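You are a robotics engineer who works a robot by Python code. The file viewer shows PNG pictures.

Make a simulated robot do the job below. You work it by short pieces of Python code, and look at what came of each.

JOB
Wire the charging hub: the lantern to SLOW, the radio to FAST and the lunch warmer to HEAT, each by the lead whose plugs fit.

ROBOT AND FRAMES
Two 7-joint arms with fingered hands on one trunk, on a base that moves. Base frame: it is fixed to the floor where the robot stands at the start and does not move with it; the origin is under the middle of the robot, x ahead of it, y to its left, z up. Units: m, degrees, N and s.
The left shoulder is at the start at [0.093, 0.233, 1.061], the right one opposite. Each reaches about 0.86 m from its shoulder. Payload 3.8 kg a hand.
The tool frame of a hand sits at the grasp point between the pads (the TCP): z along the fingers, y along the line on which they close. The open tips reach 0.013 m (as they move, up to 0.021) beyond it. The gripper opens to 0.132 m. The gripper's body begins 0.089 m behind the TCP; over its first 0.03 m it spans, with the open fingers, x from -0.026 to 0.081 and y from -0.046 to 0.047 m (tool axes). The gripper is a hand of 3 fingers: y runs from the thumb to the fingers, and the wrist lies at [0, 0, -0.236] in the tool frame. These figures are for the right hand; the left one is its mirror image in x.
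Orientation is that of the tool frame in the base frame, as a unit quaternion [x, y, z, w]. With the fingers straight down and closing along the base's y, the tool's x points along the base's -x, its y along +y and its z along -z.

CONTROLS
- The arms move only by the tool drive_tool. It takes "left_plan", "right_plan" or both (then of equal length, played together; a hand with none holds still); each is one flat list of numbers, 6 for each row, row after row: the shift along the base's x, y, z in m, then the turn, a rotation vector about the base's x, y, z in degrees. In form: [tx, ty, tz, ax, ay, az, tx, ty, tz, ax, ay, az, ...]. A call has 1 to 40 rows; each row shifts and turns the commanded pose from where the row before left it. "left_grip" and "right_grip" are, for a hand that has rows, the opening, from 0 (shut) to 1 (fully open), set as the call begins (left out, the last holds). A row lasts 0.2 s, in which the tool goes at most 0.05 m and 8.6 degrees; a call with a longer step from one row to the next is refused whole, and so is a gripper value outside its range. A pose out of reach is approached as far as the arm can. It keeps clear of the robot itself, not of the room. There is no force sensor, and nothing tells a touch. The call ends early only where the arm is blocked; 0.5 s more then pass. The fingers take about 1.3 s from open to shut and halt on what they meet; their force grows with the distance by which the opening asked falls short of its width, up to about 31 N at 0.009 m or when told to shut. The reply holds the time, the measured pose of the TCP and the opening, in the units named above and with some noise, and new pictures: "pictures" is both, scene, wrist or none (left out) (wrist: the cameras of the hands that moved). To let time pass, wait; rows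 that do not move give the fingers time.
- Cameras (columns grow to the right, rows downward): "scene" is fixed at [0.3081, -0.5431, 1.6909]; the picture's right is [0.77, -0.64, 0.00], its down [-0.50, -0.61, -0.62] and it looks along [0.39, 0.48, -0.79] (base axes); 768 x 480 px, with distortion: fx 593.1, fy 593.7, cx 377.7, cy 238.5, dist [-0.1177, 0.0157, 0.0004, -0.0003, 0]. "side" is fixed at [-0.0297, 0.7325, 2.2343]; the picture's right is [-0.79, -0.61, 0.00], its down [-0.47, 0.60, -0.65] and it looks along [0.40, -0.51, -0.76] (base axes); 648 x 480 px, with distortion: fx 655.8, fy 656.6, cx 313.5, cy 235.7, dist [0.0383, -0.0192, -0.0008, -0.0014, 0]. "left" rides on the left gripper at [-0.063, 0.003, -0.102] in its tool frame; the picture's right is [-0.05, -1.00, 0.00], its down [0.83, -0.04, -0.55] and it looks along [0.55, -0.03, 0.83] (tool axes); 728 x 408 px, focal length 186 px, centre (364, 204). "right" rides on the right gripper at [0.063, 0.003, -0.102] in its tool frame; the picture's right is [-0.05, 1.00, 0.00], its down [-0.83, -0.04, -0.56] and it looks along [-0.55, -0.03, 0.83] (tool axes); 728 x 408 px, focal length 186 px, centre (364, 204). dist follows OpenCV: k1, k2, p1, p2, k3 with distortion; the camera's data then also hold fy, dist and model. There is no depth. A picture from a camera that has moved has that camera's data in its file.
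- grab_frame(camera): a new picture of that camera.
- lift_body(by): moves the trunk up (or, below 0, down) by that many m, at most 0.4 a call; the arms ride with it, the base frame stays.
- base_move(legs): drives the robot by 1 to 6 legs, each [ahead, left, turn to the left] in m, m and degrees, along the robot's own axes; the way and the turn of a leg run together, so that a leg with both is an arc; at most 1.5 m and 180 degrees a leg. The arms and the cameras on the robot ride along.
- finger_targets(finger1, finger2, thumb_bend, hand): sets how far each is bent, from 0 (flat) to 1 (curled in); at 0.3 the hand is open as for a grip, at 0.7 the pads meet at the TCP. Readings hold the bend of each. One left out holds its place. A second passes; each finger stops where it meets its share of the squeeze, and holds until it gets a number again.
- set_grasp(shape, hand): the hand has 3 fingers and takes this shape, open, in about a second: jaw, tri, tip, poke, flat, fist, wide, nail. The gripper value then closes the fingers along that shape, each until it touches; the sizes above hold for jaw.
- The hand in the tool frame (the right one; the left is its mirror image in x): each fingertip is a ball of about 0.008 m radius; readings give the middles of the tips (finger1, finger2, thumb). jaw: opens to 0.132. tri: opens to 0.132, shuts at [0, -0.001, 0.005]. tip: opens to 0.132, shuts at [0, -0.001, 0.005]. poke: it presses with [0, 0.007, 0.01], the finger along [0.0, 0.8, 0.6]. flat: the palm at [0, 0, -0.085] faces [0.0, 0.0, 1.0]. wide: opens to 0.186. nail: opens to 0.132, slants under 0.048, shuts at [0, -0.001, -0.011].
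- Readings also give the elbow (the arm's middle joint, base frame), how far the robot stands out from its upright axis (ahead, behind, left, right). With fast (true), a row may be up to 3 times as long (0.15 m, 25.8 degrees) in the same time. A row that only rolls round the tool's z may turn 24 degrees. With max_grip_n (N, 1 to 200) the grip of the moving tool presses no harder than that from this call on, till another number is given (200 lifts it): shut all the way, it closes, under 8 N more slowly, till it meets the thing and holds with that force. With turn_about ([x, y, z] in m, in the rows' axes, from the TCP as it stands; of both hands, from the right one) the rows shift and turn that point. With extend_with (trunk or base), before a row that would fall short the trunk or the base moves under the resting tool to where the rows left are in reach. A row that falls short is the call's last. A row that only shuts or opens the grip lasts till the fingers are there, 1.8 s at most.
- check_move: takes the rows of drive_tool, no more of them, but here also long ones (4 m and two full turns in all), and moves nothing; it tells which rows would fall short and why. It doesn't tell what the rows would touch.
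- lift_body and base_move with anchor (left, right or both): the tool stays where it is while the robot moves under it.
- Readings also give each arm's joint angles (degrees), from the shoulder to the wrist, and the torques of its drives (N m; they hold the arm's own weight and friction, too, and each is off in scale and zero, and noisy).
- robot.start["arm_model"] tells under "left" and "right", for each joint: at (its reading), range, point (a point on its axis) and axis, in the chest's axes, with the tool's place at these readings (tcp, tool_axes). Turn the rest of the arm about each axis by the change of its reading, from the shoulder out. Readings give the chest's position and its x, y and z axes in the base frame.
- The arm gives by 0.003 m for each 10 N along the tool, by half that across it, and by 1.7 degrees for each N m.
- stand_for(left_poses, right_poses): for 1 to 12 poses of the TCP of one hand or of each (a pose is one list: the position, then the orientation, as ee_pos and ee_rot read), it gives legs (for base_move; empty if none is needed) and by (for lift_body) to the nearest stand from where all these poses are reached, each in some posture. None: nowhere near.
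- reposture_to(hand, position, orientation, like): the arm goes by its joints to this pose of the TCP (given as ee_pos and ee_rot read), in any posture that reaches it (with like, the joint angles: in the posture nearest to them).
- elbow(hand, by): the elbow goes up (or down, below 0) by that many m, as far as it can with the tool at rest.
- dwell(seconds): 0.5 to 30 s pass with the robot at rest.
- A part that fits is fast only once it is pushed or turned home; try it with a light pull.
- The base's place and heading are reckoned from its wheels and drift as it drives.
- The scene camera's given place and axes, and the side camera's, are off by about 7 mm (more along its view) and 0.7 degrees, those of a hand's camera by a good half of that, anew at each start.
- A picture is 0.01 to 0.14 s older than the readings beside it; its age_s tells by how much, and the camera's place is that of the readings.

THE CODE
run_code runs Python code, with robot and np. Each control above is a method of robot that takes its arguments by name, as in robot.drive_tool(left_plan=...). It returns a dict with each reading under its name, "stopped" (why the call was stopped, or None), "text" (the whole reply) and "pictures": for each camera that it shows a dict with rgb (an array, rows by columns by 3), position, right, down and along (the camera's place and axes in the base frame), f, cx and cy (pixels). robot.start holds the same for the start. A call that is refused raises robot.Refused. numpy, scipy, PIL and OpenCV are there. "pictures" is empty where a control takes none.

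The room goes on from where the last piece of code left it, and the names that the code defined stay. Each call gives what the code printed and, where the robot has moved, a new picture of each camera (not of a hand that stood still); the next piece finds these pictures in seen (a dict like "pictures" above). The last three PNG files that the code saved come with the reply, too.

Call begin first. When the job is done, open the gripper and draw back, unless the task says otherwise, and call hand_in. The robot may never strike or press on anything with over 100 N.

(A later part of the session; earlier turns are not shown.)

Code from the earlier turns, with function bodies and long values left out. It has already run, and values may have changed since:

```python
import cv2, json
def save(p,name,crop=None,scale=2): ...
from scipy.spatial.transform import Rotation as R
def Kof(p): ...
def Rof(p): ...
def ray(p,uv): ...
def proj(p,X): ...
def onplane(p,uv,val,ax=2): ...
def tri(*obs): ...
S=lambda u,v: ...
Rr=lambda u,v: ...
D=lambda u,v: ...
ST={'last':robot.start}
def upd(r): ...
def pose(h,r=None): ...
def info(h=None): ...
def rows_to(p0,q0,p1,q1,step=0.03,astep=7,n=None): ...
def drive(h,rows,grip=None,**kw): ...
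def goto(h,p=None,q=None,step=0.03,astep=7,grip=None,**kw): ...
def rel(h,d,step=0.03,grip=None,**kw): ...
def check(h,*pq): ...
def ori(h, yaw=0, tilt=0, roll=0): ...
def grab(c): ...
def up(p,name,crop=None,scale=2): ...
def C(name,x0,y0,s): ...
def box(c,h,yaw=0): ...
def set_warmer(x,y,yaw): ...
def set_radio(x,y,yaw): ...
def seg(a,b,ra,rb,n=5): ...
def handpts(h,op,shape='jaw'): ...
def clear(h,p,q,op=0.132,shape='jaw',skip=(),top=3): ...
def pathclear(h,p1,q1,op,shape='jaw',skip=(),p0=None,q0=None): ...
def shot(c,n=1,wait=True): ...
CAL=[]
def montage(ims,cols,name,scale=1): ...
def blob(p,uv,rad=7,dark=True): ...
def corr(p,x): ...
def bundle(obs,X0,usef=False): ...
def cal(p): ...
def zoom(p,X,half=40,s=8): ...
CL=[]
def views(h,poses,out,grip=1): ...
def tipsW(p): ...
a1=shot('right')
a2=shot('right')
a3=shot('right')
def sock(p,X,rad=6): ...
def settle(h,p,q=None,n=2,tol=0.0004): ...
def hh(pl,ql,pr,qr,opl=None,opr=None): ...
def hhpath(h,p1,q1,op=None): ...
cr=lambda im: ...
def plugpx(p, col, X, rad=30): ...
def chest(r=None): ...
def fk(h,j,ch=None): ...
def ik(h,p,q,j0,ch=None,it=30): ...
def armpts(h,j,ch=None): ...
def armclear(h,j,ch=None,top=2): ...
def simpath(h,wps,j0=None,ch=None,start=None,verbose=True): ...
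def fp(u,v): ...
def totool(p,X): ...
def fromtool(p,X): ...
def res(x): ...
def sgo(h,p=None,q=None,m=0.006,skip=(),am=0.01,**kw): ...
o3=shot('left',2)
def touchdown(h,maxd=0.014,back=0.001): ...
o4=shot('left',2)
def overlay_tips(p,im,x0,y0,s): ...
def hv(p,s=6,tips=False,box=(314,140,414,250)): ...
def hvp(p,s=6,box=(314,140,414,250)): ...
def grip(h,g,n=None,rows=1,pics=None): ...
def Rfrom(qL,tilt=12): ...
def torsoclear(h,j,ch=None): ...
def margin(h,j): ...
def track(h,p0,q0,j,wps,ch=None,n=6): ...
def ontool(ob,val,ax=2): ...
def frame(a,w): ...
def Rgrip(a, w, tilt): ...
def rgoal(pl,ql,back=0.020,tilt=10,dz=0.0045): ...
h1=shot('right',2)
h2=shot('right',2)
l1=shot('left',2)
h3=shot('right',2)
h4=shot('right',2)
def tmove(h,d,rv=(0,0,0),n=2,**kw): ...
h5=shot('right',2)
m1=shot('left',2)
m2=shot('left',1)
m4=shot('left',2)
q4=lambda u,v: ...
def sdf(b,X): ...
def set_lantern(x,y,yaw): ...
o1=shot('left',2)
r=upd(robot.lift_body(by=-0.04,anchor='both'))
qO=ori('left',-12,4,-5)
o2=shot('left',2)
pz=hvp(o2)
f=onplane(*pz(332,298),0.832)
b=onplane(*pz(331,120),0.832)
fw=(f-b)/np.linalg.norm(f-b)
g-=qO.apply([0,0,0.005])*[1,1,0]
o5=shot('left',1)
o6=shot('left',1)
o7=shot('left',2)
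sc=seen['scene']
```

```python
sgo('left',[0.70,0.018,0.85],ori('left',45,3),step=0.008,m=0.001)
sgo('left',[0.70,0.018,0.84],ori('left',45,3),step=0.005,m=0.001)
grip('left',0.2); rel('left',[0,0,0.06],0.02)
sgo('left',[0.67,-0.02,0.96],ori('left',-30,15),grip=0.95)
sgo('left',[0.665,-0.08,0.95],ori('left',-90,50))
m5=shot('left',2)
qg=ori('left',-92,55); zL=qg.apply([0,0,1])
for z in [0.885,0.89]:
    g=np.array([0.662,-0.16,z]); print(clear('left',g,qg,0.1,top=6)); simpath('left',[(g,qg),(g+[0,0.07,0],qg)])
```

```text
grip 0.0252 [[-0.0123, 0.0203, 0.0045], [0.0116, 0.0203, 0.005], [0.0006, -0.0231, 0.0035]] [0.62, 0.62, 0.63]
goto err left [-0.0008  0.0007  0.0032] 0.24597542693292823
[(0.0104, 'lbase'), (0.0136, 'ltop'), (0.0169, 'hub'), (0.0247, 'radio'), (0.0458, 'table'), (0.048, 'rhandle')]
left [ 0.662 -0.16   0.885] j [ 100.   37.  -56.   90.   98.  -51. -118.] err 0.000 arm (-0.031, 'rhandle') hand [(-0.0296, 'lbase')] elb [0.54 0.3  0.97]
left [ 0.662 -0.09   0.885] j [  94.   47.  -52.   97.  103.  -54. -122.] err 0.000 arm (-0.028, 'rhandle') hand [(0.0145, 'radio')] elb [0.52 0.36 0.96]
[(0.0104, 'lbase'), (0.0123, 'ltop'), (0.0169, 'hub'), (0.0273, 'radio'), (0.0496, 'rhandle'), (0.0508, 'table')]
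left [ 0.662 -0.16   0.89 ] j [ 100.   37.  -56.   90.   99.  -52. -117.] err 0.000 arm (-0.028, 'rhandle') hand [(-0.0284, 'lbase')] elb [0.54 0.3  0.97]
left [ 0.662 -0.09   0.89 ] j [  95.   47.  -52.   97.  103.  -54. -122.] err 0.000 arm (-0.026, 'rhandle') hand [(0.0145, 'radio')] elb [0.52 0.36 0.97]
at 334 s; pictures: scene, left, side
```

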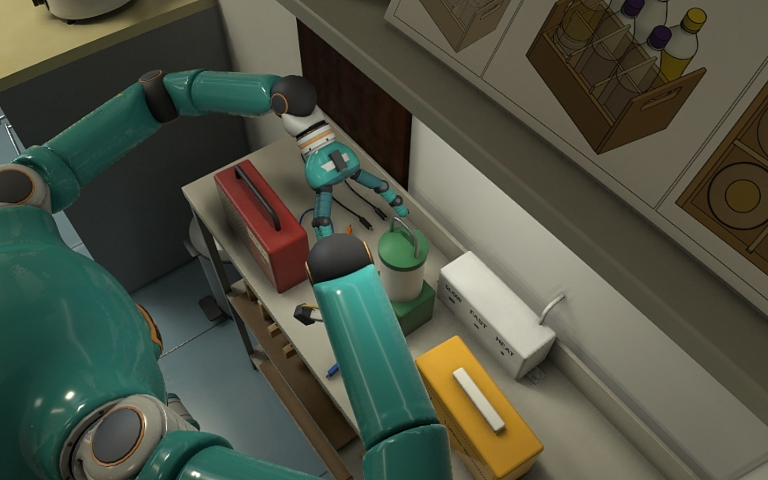

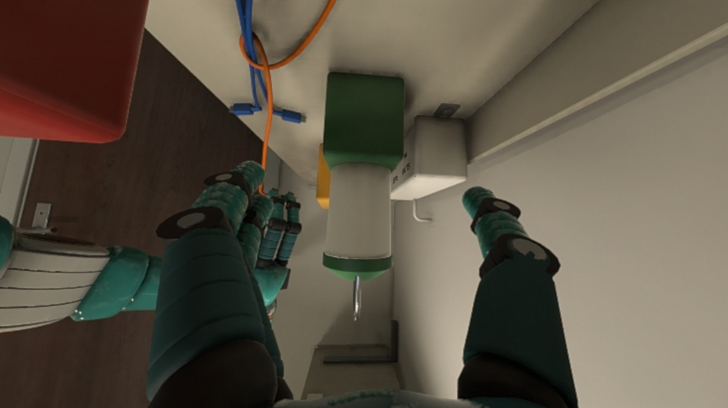

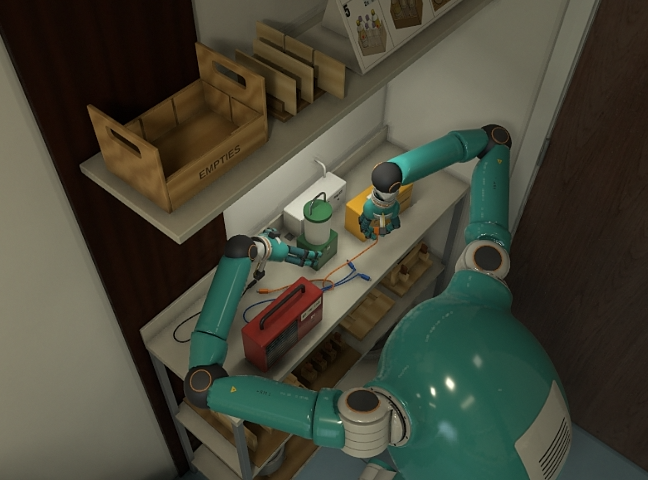

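```python
r=upd(robot.lift_body(by=0.08,anchor='both')); print(r['chest position']); 
r=upd(robot.elbow(hand='left',by=0.06)); info('left')
qg=ori('left',-92,48); zL=qg.apply([0,0,1]); g=np.array([0.662,-0.156,0.888])
print(clear('left',g,qg,0.1,top=6)); simpath('left',[(g+[0,0.05,0.02],qg),(g,qg),(g+[0,0.07,0],qg)])
pm=cal(m5); print(onplane(pm,(324,150),-0.134,1),onplane(pm,(403,155),-0.136,1))
```

```text
[0.1658, -0.0005, 1.1218]
left pos [ 0.6644 -0.0807  0.9497] z [-0.0001 -0.7694 -0.6387] y [-1.     -0.002   0.0025] open 0.1256 bend [0.32, 0.32, 0.32] 
   j [101.5, 49.1, -75.5, 91.8, 119.4, -42.0, -129.7] elb [0.5106, 0.3538, 1.1245] t 336.8
[(0.0102, 'lbase'), (0.0136, 'ltop'), (0.0213, 'hub'), (0.036, 'radio'), (0.0492, 'table'), (0.0539, 'lhandle')]
left [ 0.662 -0.106  0.908] j [ 101.   43.  -78.   87.  117.  -41. -131.] err 0.000 arm (0.049, 'rhandle') hand [(0.0099, 'lbase')] elb [0.52 0.33 1.11]
left [ 0.662 -0.156  0.888] j [ 102.   34.  -80.   80.  115.  -39. -130.] err 0.000 arm (0.034, 'rhandle') hand [(-0.0293, 'lbase')] elb [0.53 0.28 1.1 ]
left [ 0.662 -0.086  0.888] j [  98.   45.  -78.   88.  117.  -41. -134.] err 0.000 arm (0.033, 'rhandle') hand [(0.0144, 'radio')] elb [0.52 0.34 1.1 ]
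[ 0.6257 -0.134   0.8979] [ 0.7004 -0.136   0.8984]
at 337 s; pictures: scene, side
```

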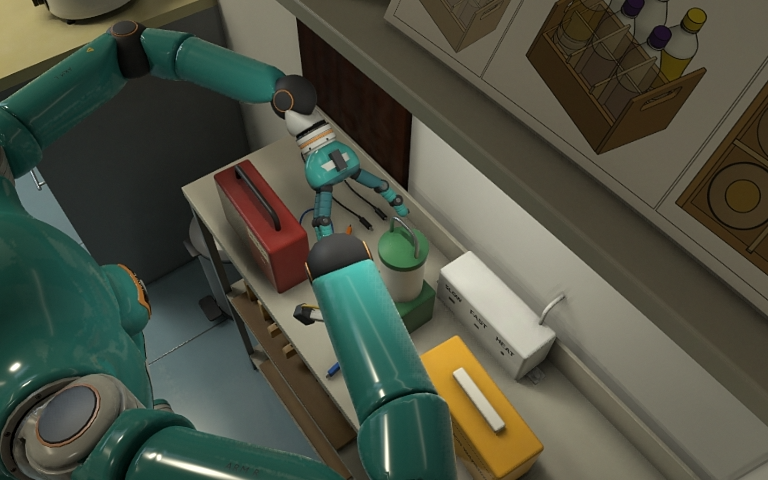

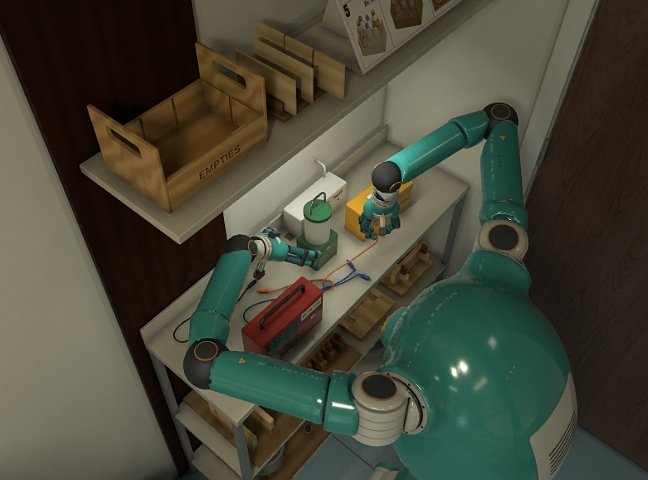

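```python
g=np.array([0.663,-0.157,0.882])
sgo('left',g+[0,0.05,0.02],qg,grip=0.82); print(ST['last']['left_elbow'])
sgo('left',g,qg,m=0.003,step=0.012,skip=('lbase',))
grip('left',0,22); n1=shot('left',1)
drive('left',[[0,0.004,0,0,0,0]]*6+[[0]*6]); n2=shot('left',1); print(ST['last']['left_joint torques'],n1['state']['left_joint torques'],ST['last']['left_opening'])
montage([n1['rgb'][:, 164:564],n2['rgb'][:,164:564]],2,'a.png',1.5)
```

```text
goto err left [ 0.0005  0.0011 -0.0042] 0.48255011662627767
[0.5217, 0.3226, 1.1036]
goto err left [-0.001  -0.0022  0.0037] 0.2707016409406696
grip 0.0697 [[-0.0119, 0.0463, 0.0045], [0.0116, 0.045, 0.0049], [0.0002, -0.0417, 0.0042]] [0.47, 0.47, 0.5]
[16.65, 6.33, 8.23, -1.14, 0.41, 0.05, 0.01] [17.28, 4.01, 8.64, -0.7, 0.58, 0.43, 0.04] 0.0698
at 345 s; pictures: scene, left, side, a.png
```

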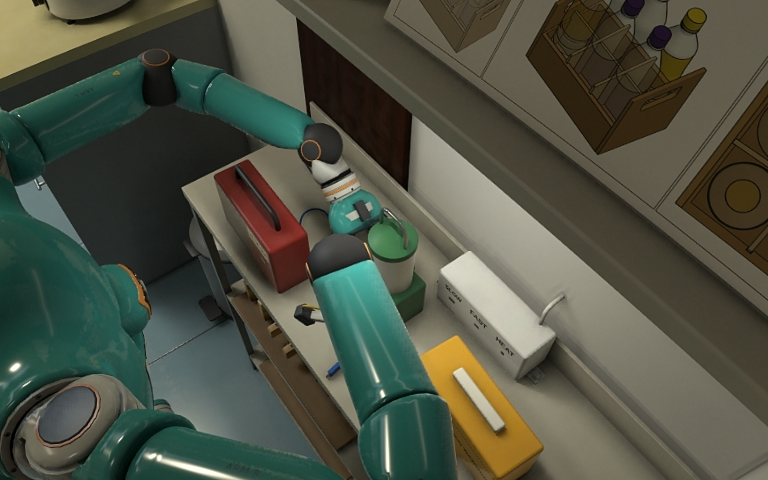

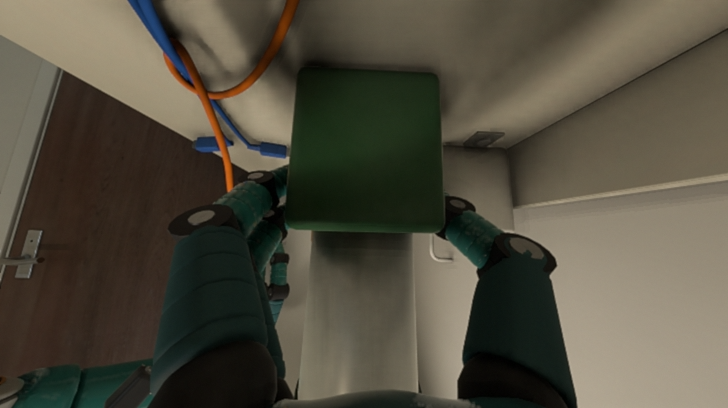

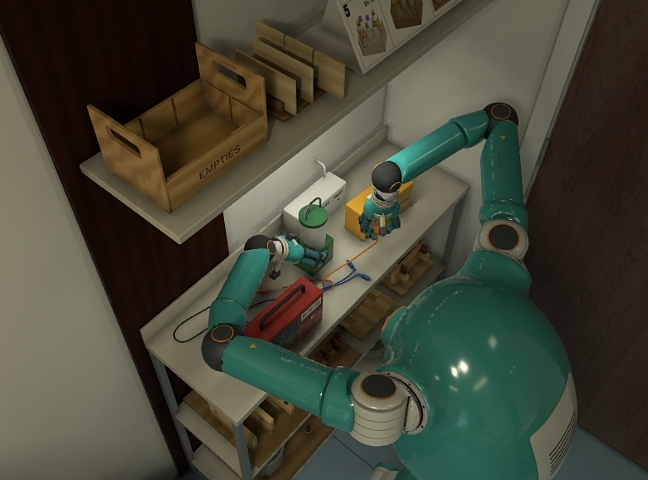

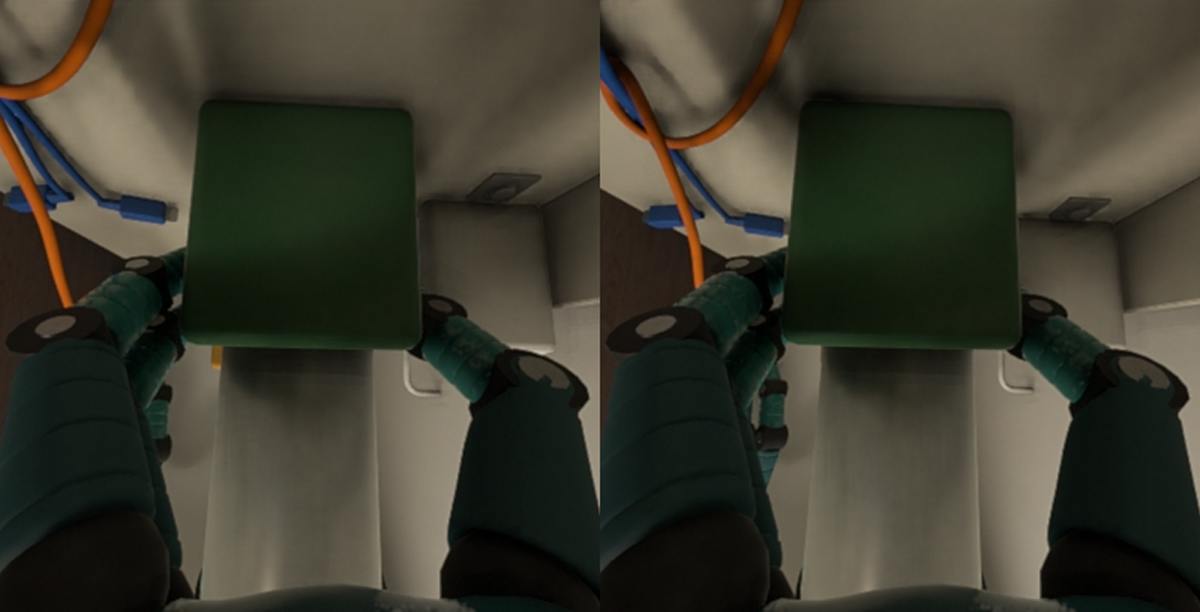

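```python
drive('left',[[0.003,0.003,0,0,0,0]]*6+[[0,0.004,0,0,0,0]]*6+[[0]*6]); n3=shot('left',1); print(ST['last']['left_joint torques'],ST['last']['left_opening'])
pL=pose('left')[0]; print(pL); set_lantern(pL[0]-0.001,pL[1]-0.021,-2)
```

```text
[16.64, 7.72, 7.78, -1.91, 0.15, -0.16, 0.03] 0.0702
[ 0.6806 -0.0957  0.8844]
at 348 s; pictures: scene, left, side
```

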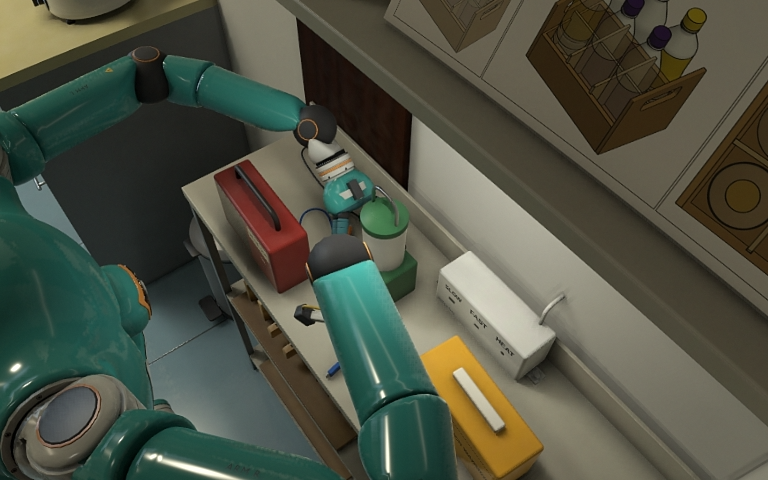

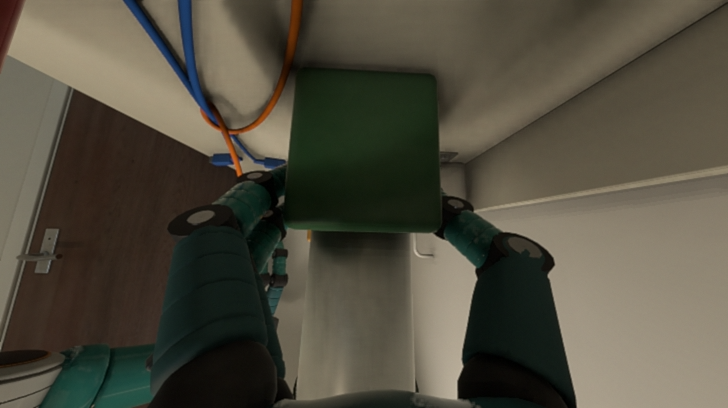

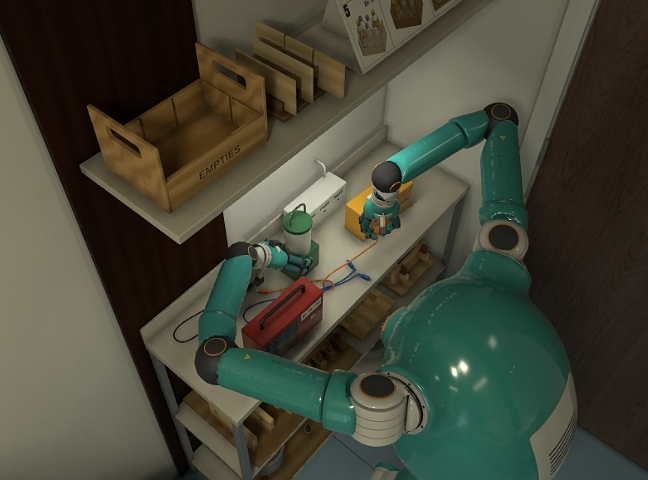

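```python
drive('left',[[0.001,0.003,0,0,0,0]]*2+[[0]*6]); pL=pose('left')[0]; set_lantern(pL[0]-0.001,pL[1]-0.021,-2); print(pL)
qI=ori('right',-2,8)
sgo('right',[0.56,-0.235,0.93],qI,step=0.015); i1=shot('right',2)
sgo('right',[0.63,-0.228,0.885],qI,step=0.015,m=0.004); i2=shot('right',2)
sgo('right',[0.665,-0.228,0.866],qI,step=0.01,m=0.004); i3=shot('right',3); info('right')
montage([hv(i1,5),hv(i2,5),hv(i3,5)],3,'a.png')
```

```text
[ 0.6805 -0.0892  0.8859]
right pos [ 0.6644 -0.2275  0.8665] z [ 0.1357  0.0015 -0.9908] y [0.0356 0.9993 0.0064] open 0.0089 bend [0.7, 0.66, 0.67] 
   j [104.1, 70.8, -88.2, 105.3, 88.2, -70.5, -29.6] elb [0.4477, -0.4518, 1.1762] t 355.1
at 355 s; pictures: scene, right, left, side, a.png
```

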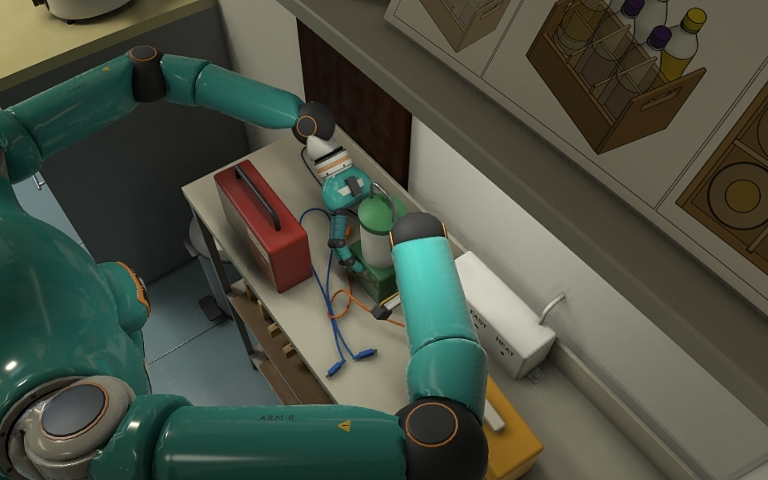

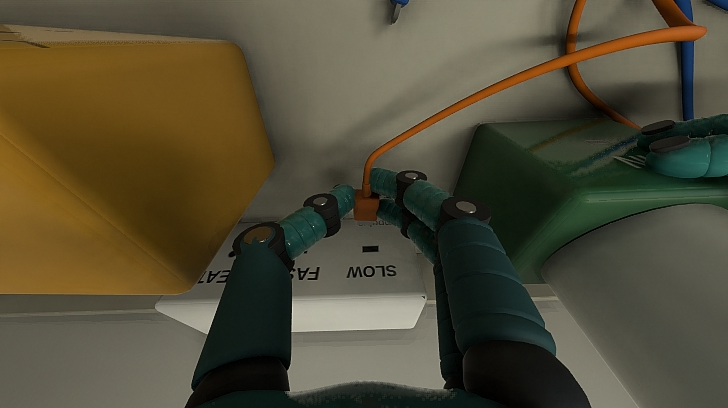

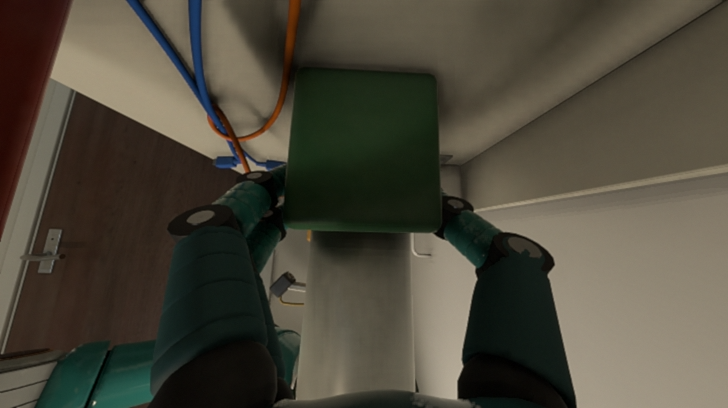

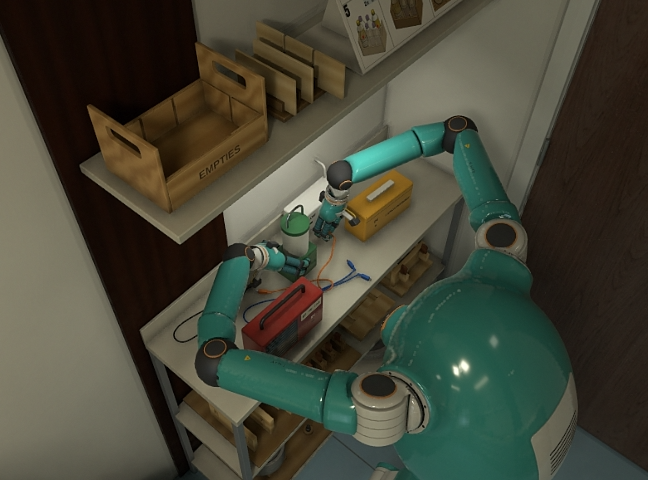

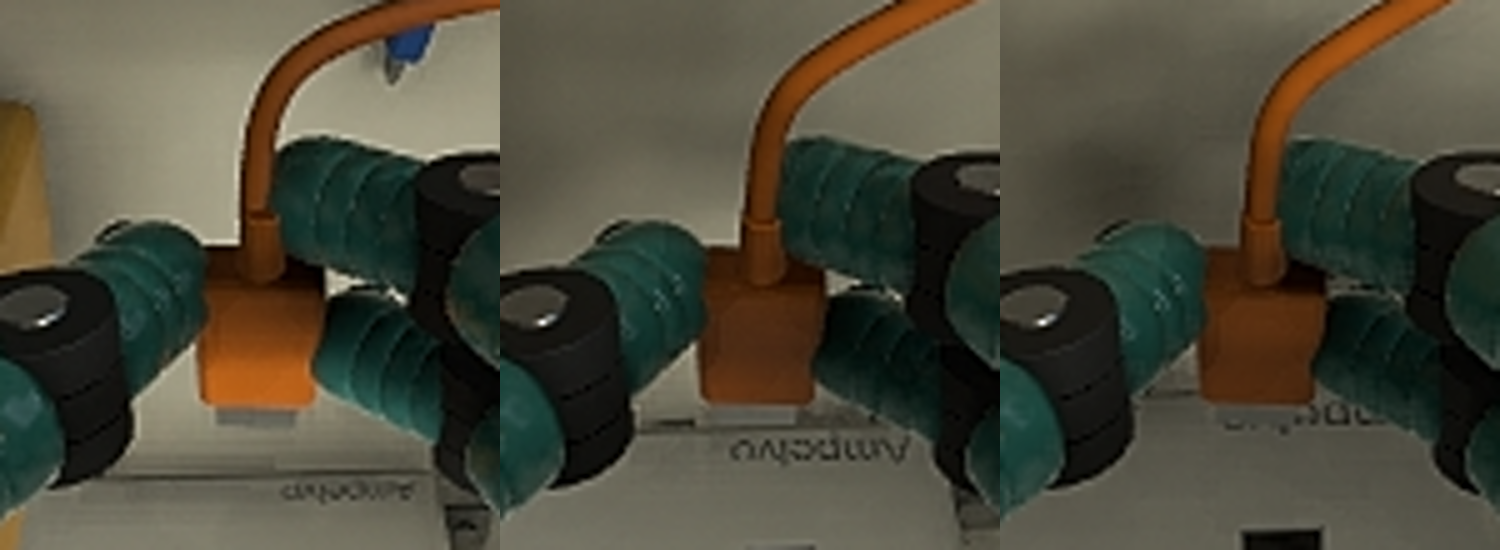

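```python
ob=[sock(p,[0.723,-0.227,0.861],11) for p in (i1,i2,i3)]; print([o[2] for o in ob])
SLOW=tri(*[o[:2] for o in ob]); print(SLOW)
def atdepth(ob,d):
    p,uv=ob; o,v=ray(p,uv); return totool(p,o+v*d/np.dot(v,p['along']))
pz=hvp(i3,5)
for d in [0.132,0.135,0.138]: print(d,atdepth(pz(1257,404),d)*1000,atdepth(pz(1256,423),d+0.0075)*1000)
# hub heading from its top front edge
pc=cal(i3); e1=onplane(pc,(190,295),0.905); e2=onplane(pc,(424,295),0.905); print(e1,e2)
save(np.hstack([hv(i3,10,box=(340,170,400,262)),hv(h4,10,box=(340,170,400,262))]),'a.png',None,1)
```

```text
[array([-0.8343,  0.1937]), array([-0.3614,  1.0222]), array([0.0616, 1.3828])]
(array([ 0.7432, -0.2278,  0.8484]), [[0.1, 0.2], [0.2, -0.4], [-0.3, 0.1]])
0.132 [-19.6776  -0.3925   3.7969] [-26.765   -0.7715   8.0649]
0.135 [-21.5697  -0.441    6.1395] [-28.7079  -0.8255  10.3733]
0.138 [-23.4619  -0.4895   8.482 ] [-30.6507  -0.8795  12.6817]
[ 0.6998 -0.3408  0.905 ] [ 0.7177 -0.1927  0.905 ]
at 355 s; pictures: a.png
```

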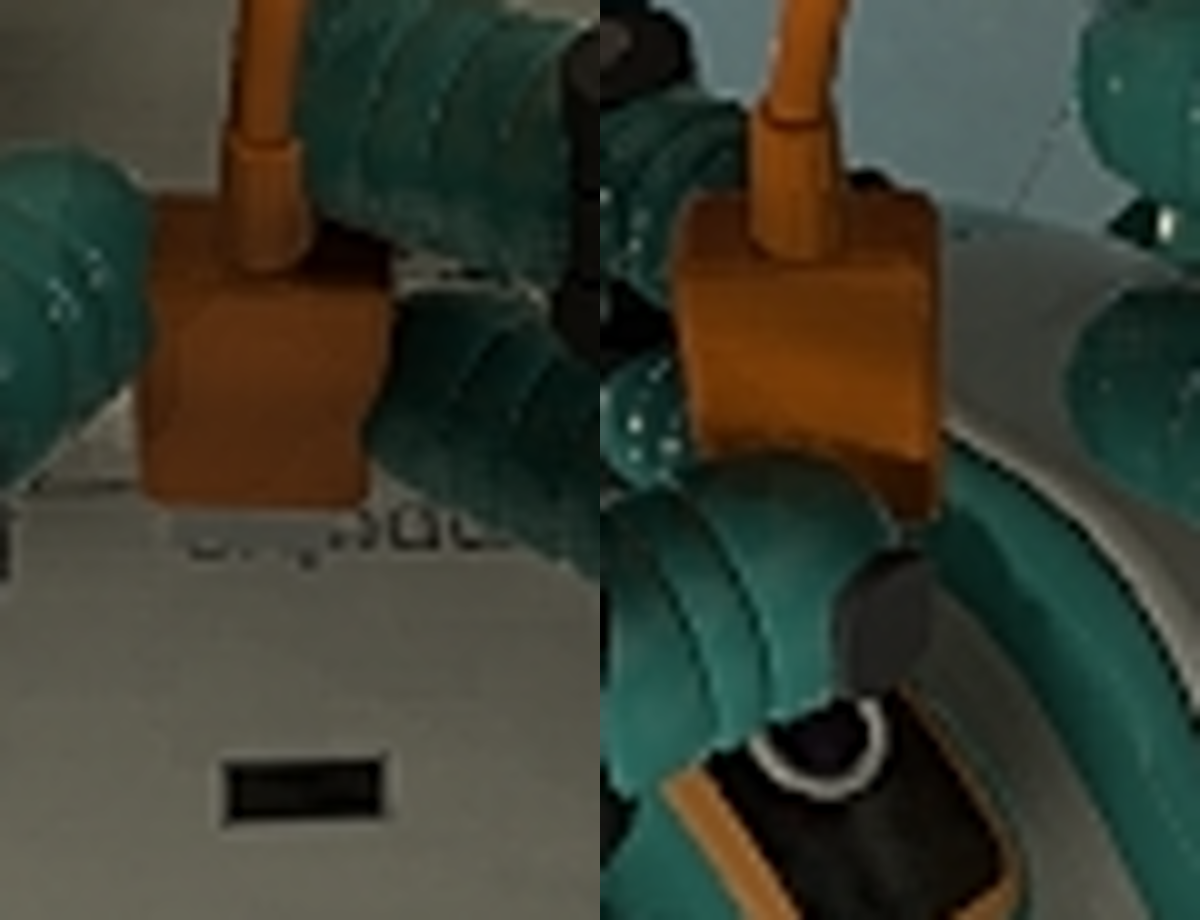

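```python
for o in ob: print(onplane(o[0],o[1],0.7235,0),onplane(o[0],o[1],0.861,2))
def plugframe(h,tip,pitch,yaw,roll=0):
    # plug axes (x forward, y left, z up) in the tool frame of hand h
    return {'tip':np.array(tip,float),'R':ori(h,0,pitch).inv()*R.from_euler('z',yaw,degrees=True)*R.from_euler('x',roll,degrees=True)}
def handfor(PF,tipW,head,pitch=0,roll=0):
    q=R.from_euler('z',head,degrees=True)*R.from_euler('y',pitch,degrees=True)*R.from_euler('x',roll,degrees=True)*PF['R'].inv()
    return np.array(tipW)-q.apply(PF['tip']),q
def boxedges(c,h):
    s=np.array([[i,j,k] for i in(-1,1) for j in(-1,1) for k in(-1,1)]); V_=c+s*h
    return [(V_[a],V_[b]) for a in range(8) for b in range(a) if np.abs(s[a]-s[b]).sum()==2]
DIM={'A':dict(m=(0.008,0.012,0.0045),b=(0.025,0.0162,0.008)),'C':dict(m=(0.0066,0.0083,0.0025),b=(0.024,0.0124,0.0066))}
def drawplug(p,PF,kind,s=8,box=(334,165,404,255),hp=None):
    im=hv(p,s,box=box); d=DIM[kind]; hp=hp or p
    for c,hh_,col in [([-d['m'][0]/2,0,0],np.array(d['m'])/2,(0,255,255)),([-d['m'][0]-d['b'][0]/2,0,0],np.array(d['b'])/2,(255,255,0))]:
        for a,b in boxedges(np.array(c),hh_):
            uv=proj(cal(p),fromtool(hp,PF['tip']+PF['R'].apply([a,b]))); uv=((uv-box[:2]+.5)*s-.5).round().astype(int)
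            cv2.line(im,tuple(map(int,uv[0])),tuple(map(int,uv[1])),col,1)
    return im
PF=plugframe('right',[-0.0282,-0.0009,0.0125],14,-4.7)
HH=-1.9; nH=np.array([np.cos(np.radians(HH)),np.sin(np.radians(HH)),0]); lH=np.array([-nH[1],nH[0],0])
SL=onplane(ob[2][0],ob[2][1],0.7225,0); SL[2]=0.861
p,q=handfor(PF,SL-0.005*nH,HH); print(p,clear('right',p,q,0.016),clear('right',p+0.013*nH,q,0.016))
goto('right',p-0.008*nH,q,step=0.005); print(settle('right',p,q))
i4=shot('right',3)
save(np.hstack([hv(i4,8,box=(334,165,404,255)),drawplug(i4,PF,'A')]),'a.png',None,1)
```

```text
[ 0.7235 -0.2282  0.8609] [ 0.7234 -0.2283  0.861 ]
[ 0.7235 -0.2274  0.8619] [ 0.7249 -0.2275  0.861 ]
[ 0.7235 -0.227   0.8621] [ 0.725  -0.2271  0.861 ]
[ 0.6871 -0.2274  0.8663] [(0.0088, 'hub'), (0.0189, 'warmer'), (0.0191, 'lbase')] [(-0.0042, 'hub'), (0.0191, 'lbase'), (0.0255, 'ltop')]
[ 0.0009 -0.0001  0.0005]
at 359 s; pictures: scene, right, side, a.png
```

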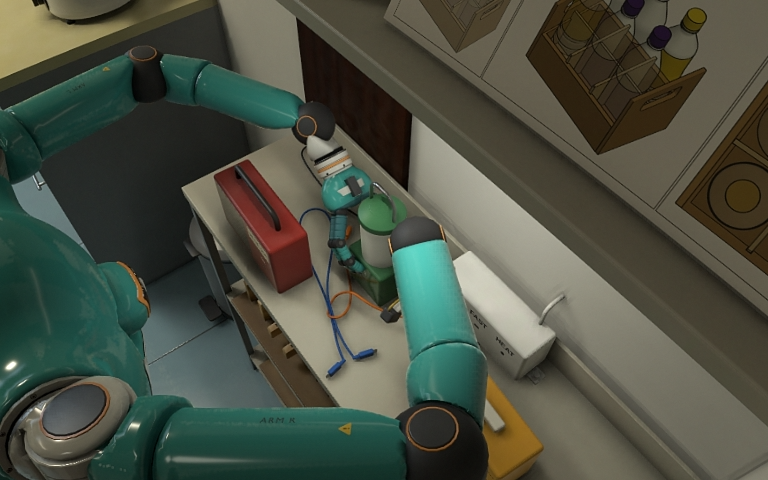

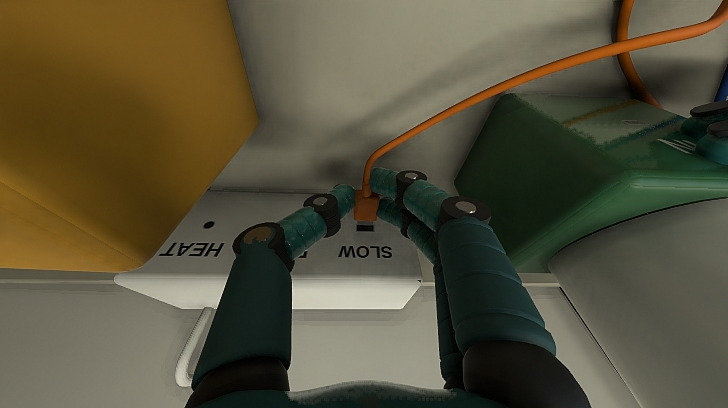

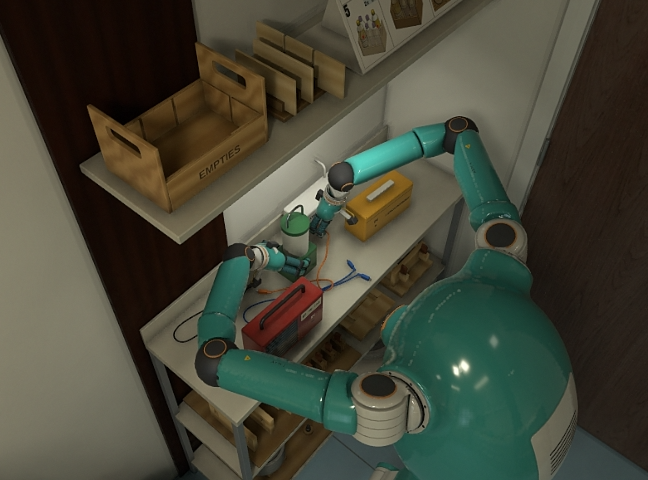

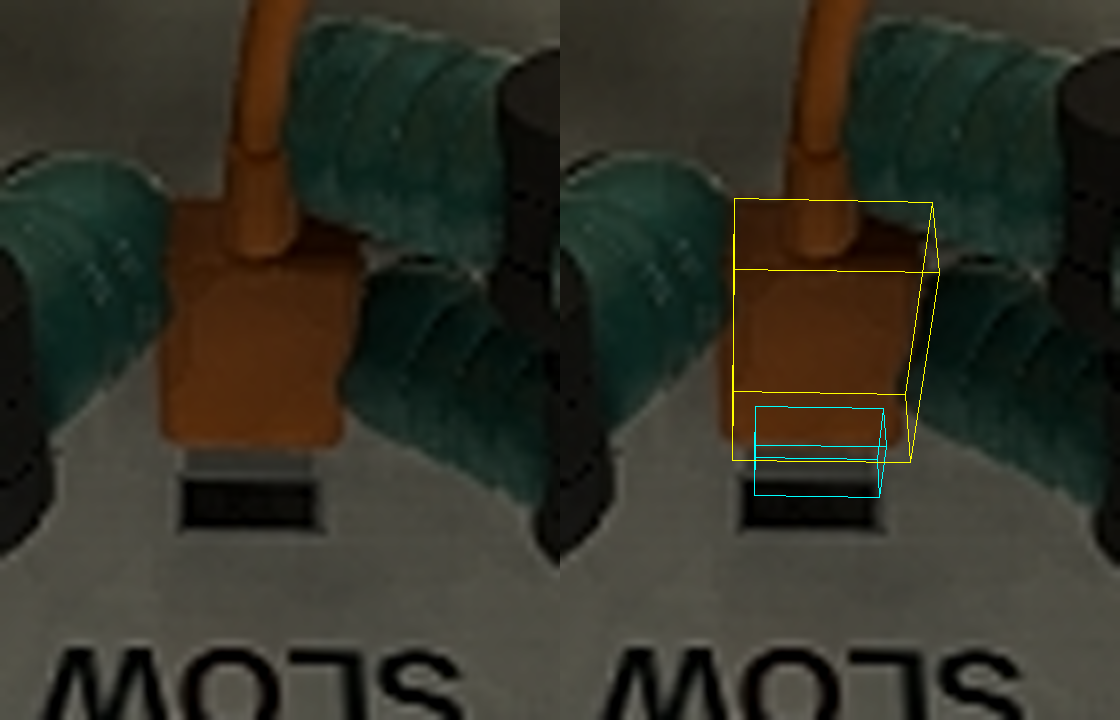

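```python
def mountof(ps):
    o=np.mean([totool(p,p['raw'][0]) for p in ps],0); M=R.from_matrix([p['tcp'][1].inv().as_matrix()@p['raw'][1] for p in ps]).mean(); return o,M
MT={'right':mountof(CAL+[h1,h2,h3,h4,h5,i1,i2,i3,i4,a1,a2,a3]),'left':mountof(CL+[o1,o2,o3,o4,o5,m1,m2,m4,m5,l1])}
print(MT['right'][0],MT['left'][0],[np.round(totool(p,p['raw'][0])*1000,1) for p in (i1,i2,i3,i4)])
_shot=shot
def fixtcp(p):
    o,M=MT[p['cam']]; q=R.from_matrix(p['raw'][1])*M.inv(); p['tcp']=(p['raw'][0]-q.apply(o),q); return p
def shot(c,n=1,wait=True):
    p=_shot(c,n,wait); return fixtcp(p) if c in MT else p
fixtcp(i4); fixtcp(i3)
CMD={'d':np.zeros(3),'p0':pose('right')[0]}
def step(h,f=0,l=0,u=0,n=1,hold=1,box=(340,195,392,240),s=6,N=None):
    N=nH if N is None else N; Lt=np.array([-N[1],N[0],0]); d=(f*N+l*Lt+np.array([0,0,u]))/1000
    r=drive(h,[list(d/n)+[0,0,0]]*n+[[0]*6]*hold); CMD['d']+=np.array([f,l,u],float)
    p=shot(h,1,wait=False); m=(pose(h)[0]-CMD['p0'])*1000; m=np.array([m@N,m@Lt,m[2]])
    print('cmd',CMD['d'].round(1),'meas',m.round(1),'lag',(CMD['d']-m).round(1),'tq',r[h+'_joint torques'][:6],'op',r[h+'_opening']); ST['p']=p
    return hv(p,s,box=box)
ims=[step('right',1) for i in range(6)]
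montage(ims,3,'a.png',1.5)
```

```text
[ 0.0628  0.0029 -0.1022] [-0.0636  0.0032 -0.1011] [array([  62.7,    2.7, -102. ]), array([  62.7,    2.9, -102.7]), array([  62.3,    2.6, -102.4]), array([  63.8,    2.6, -101.2])]
cmd [1. 0. 0.] meas [0.5 0.4 0. ] lag [ 0.5 -0.4  0. ] tq [11.15, 6.4, 4.85, -0.5, -0.25, 0.04] op 0.0089
cmd [2. 0. 0.] meas [ 1.   0.7 -0.1] lag [ 1.  -0.7  0.1] tq [11.1, 6.38, 4.68, -0.34, -0.36, 0.03] op 0.0089
cmd [3. 0. 0.] meas [ 1.2  1.1 -1.5] lag [ 1.8 -1.1  1.5] tq [11.26, 4.85, 4.85, -0.5, -0.41, 0.04] op 0.0089
cmd [4. 0. 0.] meas [ 2.   0.2 -0.6] lag [ 2.  -0.2  0.6] tq [11.7, 4.89, 5.06, -0.73, -0.2, -0.1] op 0.0089
cmd [5. 0. 0.] meas [ 2.6  0.3 -1.2] lag [ 2.4 -0.3  1.2] tq [11.95, 4.98, 4.92, -0.62, -0.24, -0.14] op 0.0089
cmd [6. 0. 0.] meas [ 4.1  0.2 -1.1] lag [ 1.9 -0.2  1.1] tq [10.82, 5.81, 5.15, 0.01, -0.33, 0.01] op 0.0089
at 363 s; pictures: scene, right, side, a.png
```

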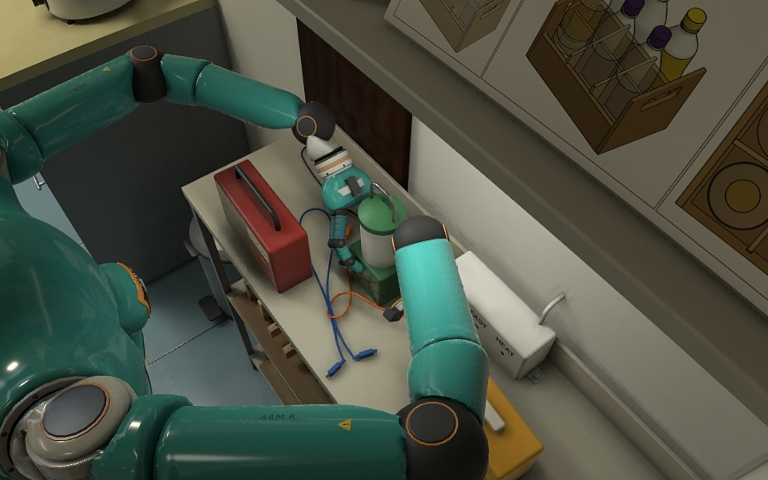

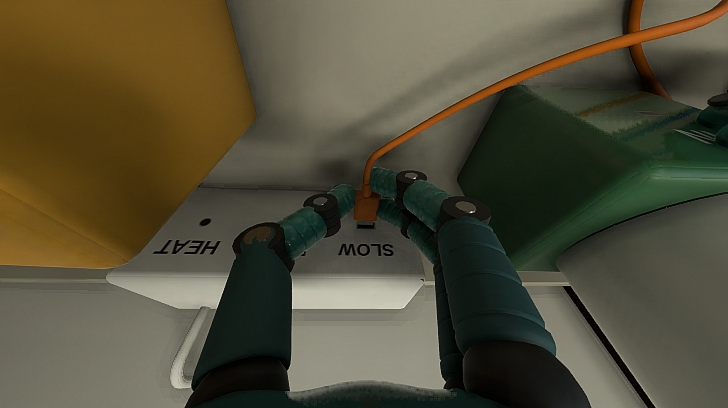

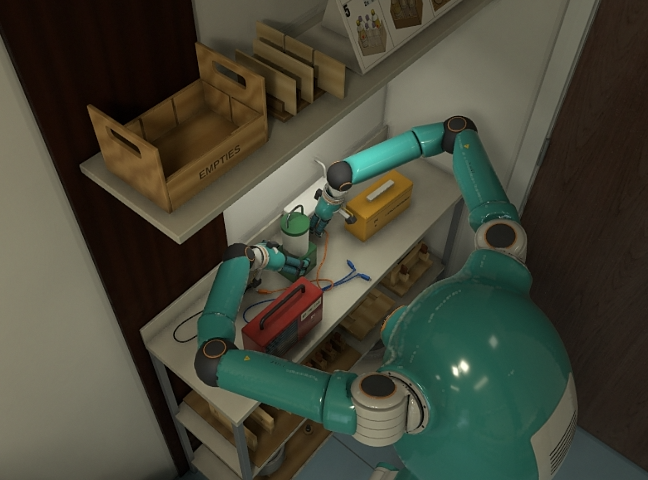

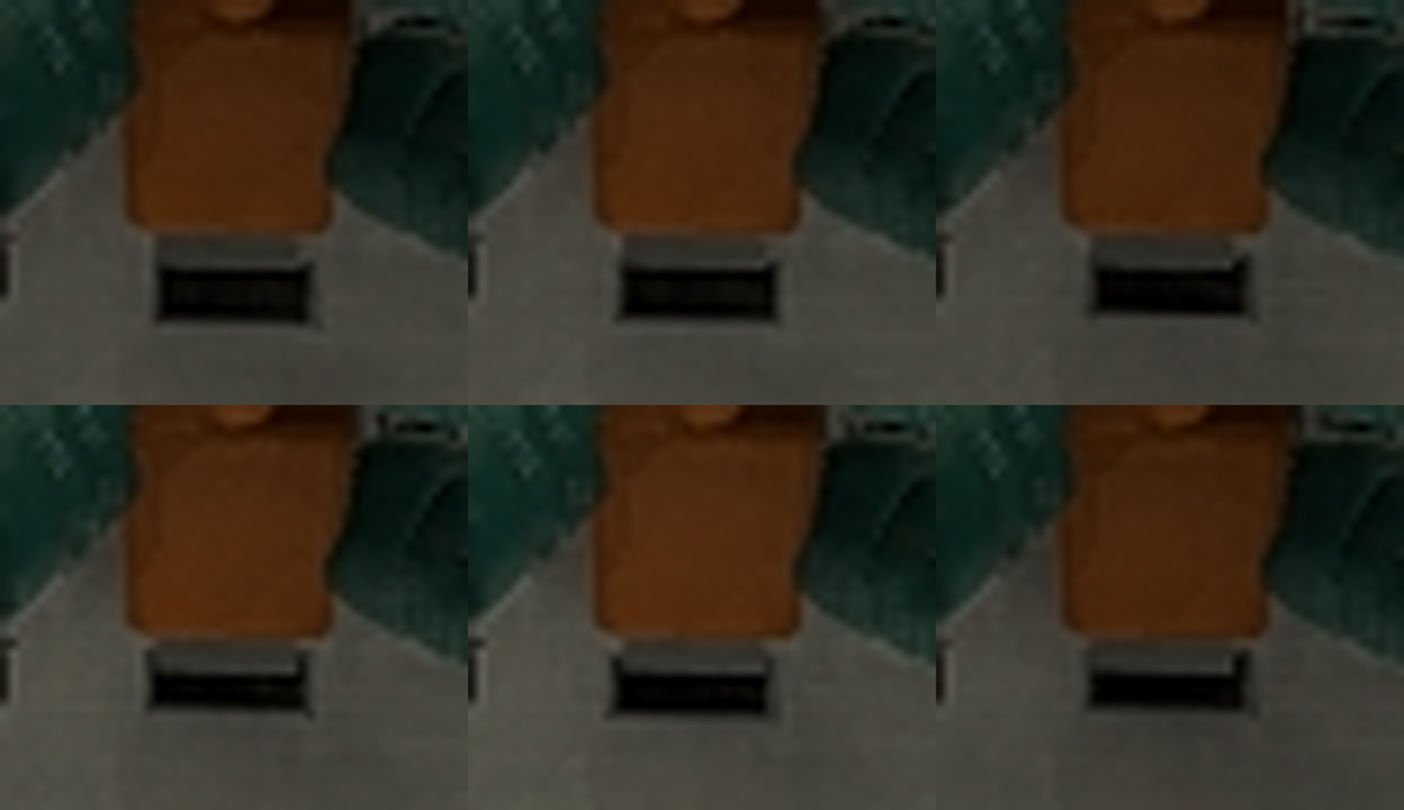

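```python
ims=[step('right',1,0.15,0.6) for i in range(3)]+[step('right',1,0,0) for i in range(3)]
montage(ims,3,'a.png',1.5)
```

```text
cmd [7.  0.2 0.6] meas [ 4.7 -0.4  0.1] lag [2.3 0.6 0.5] tq [11.58, 6.18, 5.07, -0.26, -0.45, 0.08] op 0.0089
cmd [8.  0.3 1.2] meas [5.2 0.1 1.2] lag [2.8 0.2 0. ] tq [12.65, 5.48, 5.17, -1.19, -0.55, 0.04] op 0.0089
cmd [9.  0.4 1.8] meas [ 6.8 -0.7  1.7] lag [2.2 1.1 0.1] tq [12.7, 5.68, 5.28, -1.94, -0.88, 0.14] op 0.0089
cmd [10.   0.4  1.8] meas [ 6.5 -0.7  1.8] lag [ 3.5  1.1 -0. ] tq [12.93, 5.58, 5.32, -1.4, -0.84, 0.26] op 0.0089
cmd [11.   0.4  1.8] meas [7.  0.3 2.3] lag [ 4.   0.1 -0.5] tq [12.6, 6.22, 5.49, -1.45, -0.9, 0.18] op 0.0089
cmd [12.   0.4  1.8] meas [8.5 0.8 3.5] lag [ 3.5 -0.3 -1.7] tq [12.99, 5.97, 5.72, -2.14, -1.5, 0.46] op 0.0089
at 366 s; pictures: scene, right, side, a.png
```

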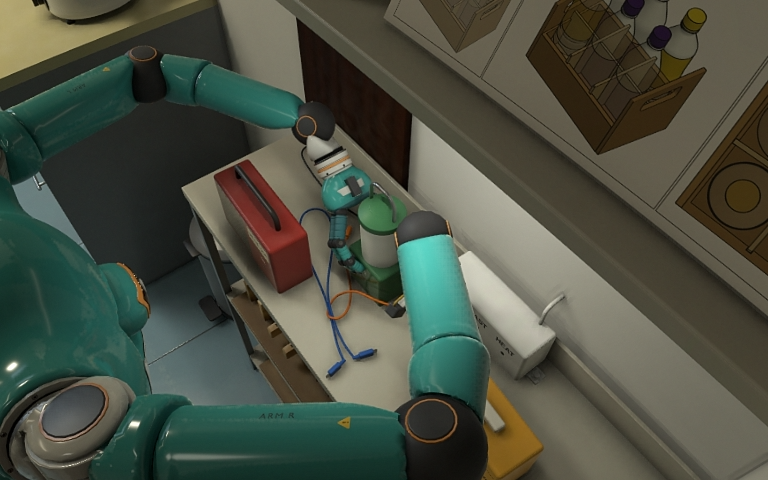

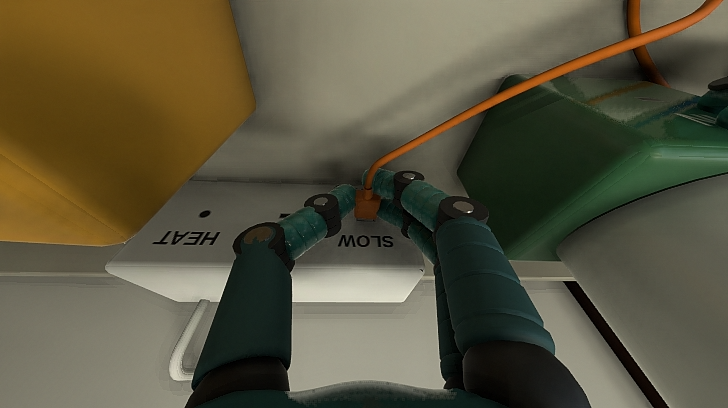

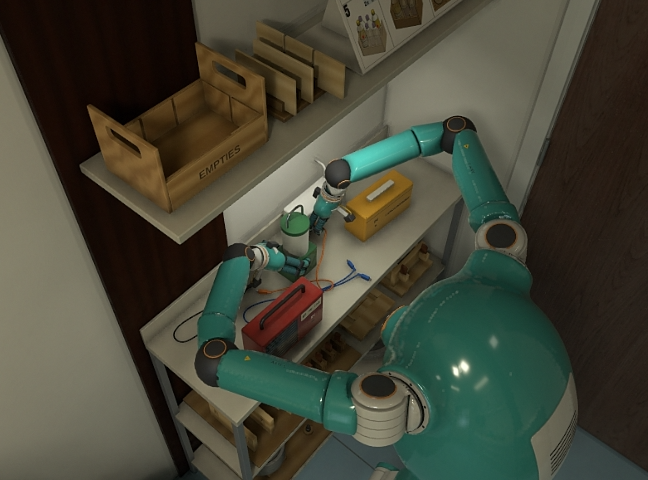

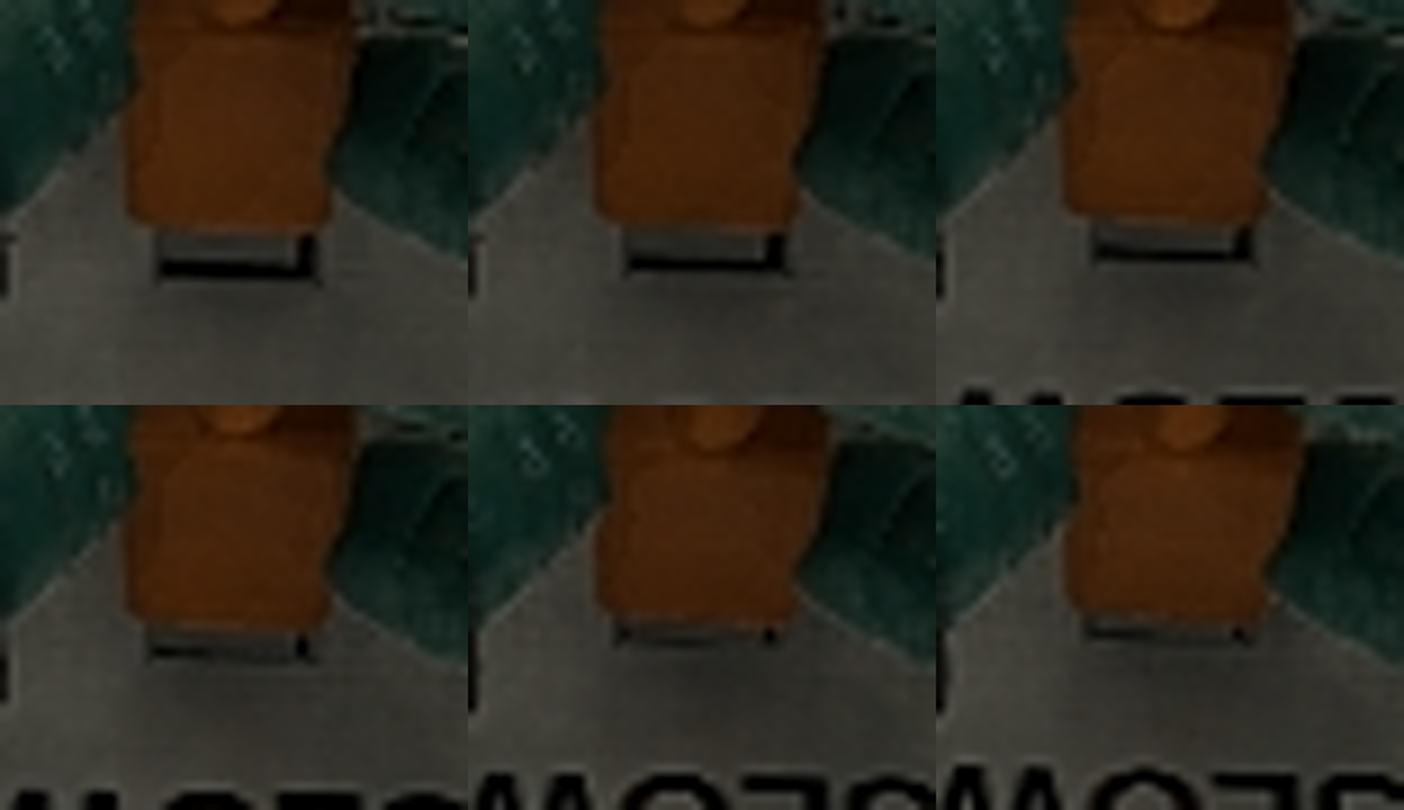

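```python
i5=shot('right',4,wait=False); print(i5['state']['right_fingertips'])
im1=hv(i5,8,box=(334,165,404,255))
step('right',-2.5,0,-3,n=2); i6=shot('right',4,wait=False)
def gam(im,g=0.6): return (255*(im/255.)**g).astype(np.uint8)
save(gam(np.hstack([im1,hv(i6,8,box=(334,165,404,255))])),'a.png',None,1)
```

```text
[[0.0117, 0.0073, 0.0039], [-0.0115, 0.0138, 0.0061], [0.0001, -0.0134, 0.0035]]
cmd [ 9.5  0.4 -1.2] meas [7.9 0.2 1.5] lag [ 1.6  0.3 -2.7] tq [10.7, 5.82, 4.53, -0.87, -0.72, 0.16] op 0.009
at 367 s; pictures: scene, side, a.png
```

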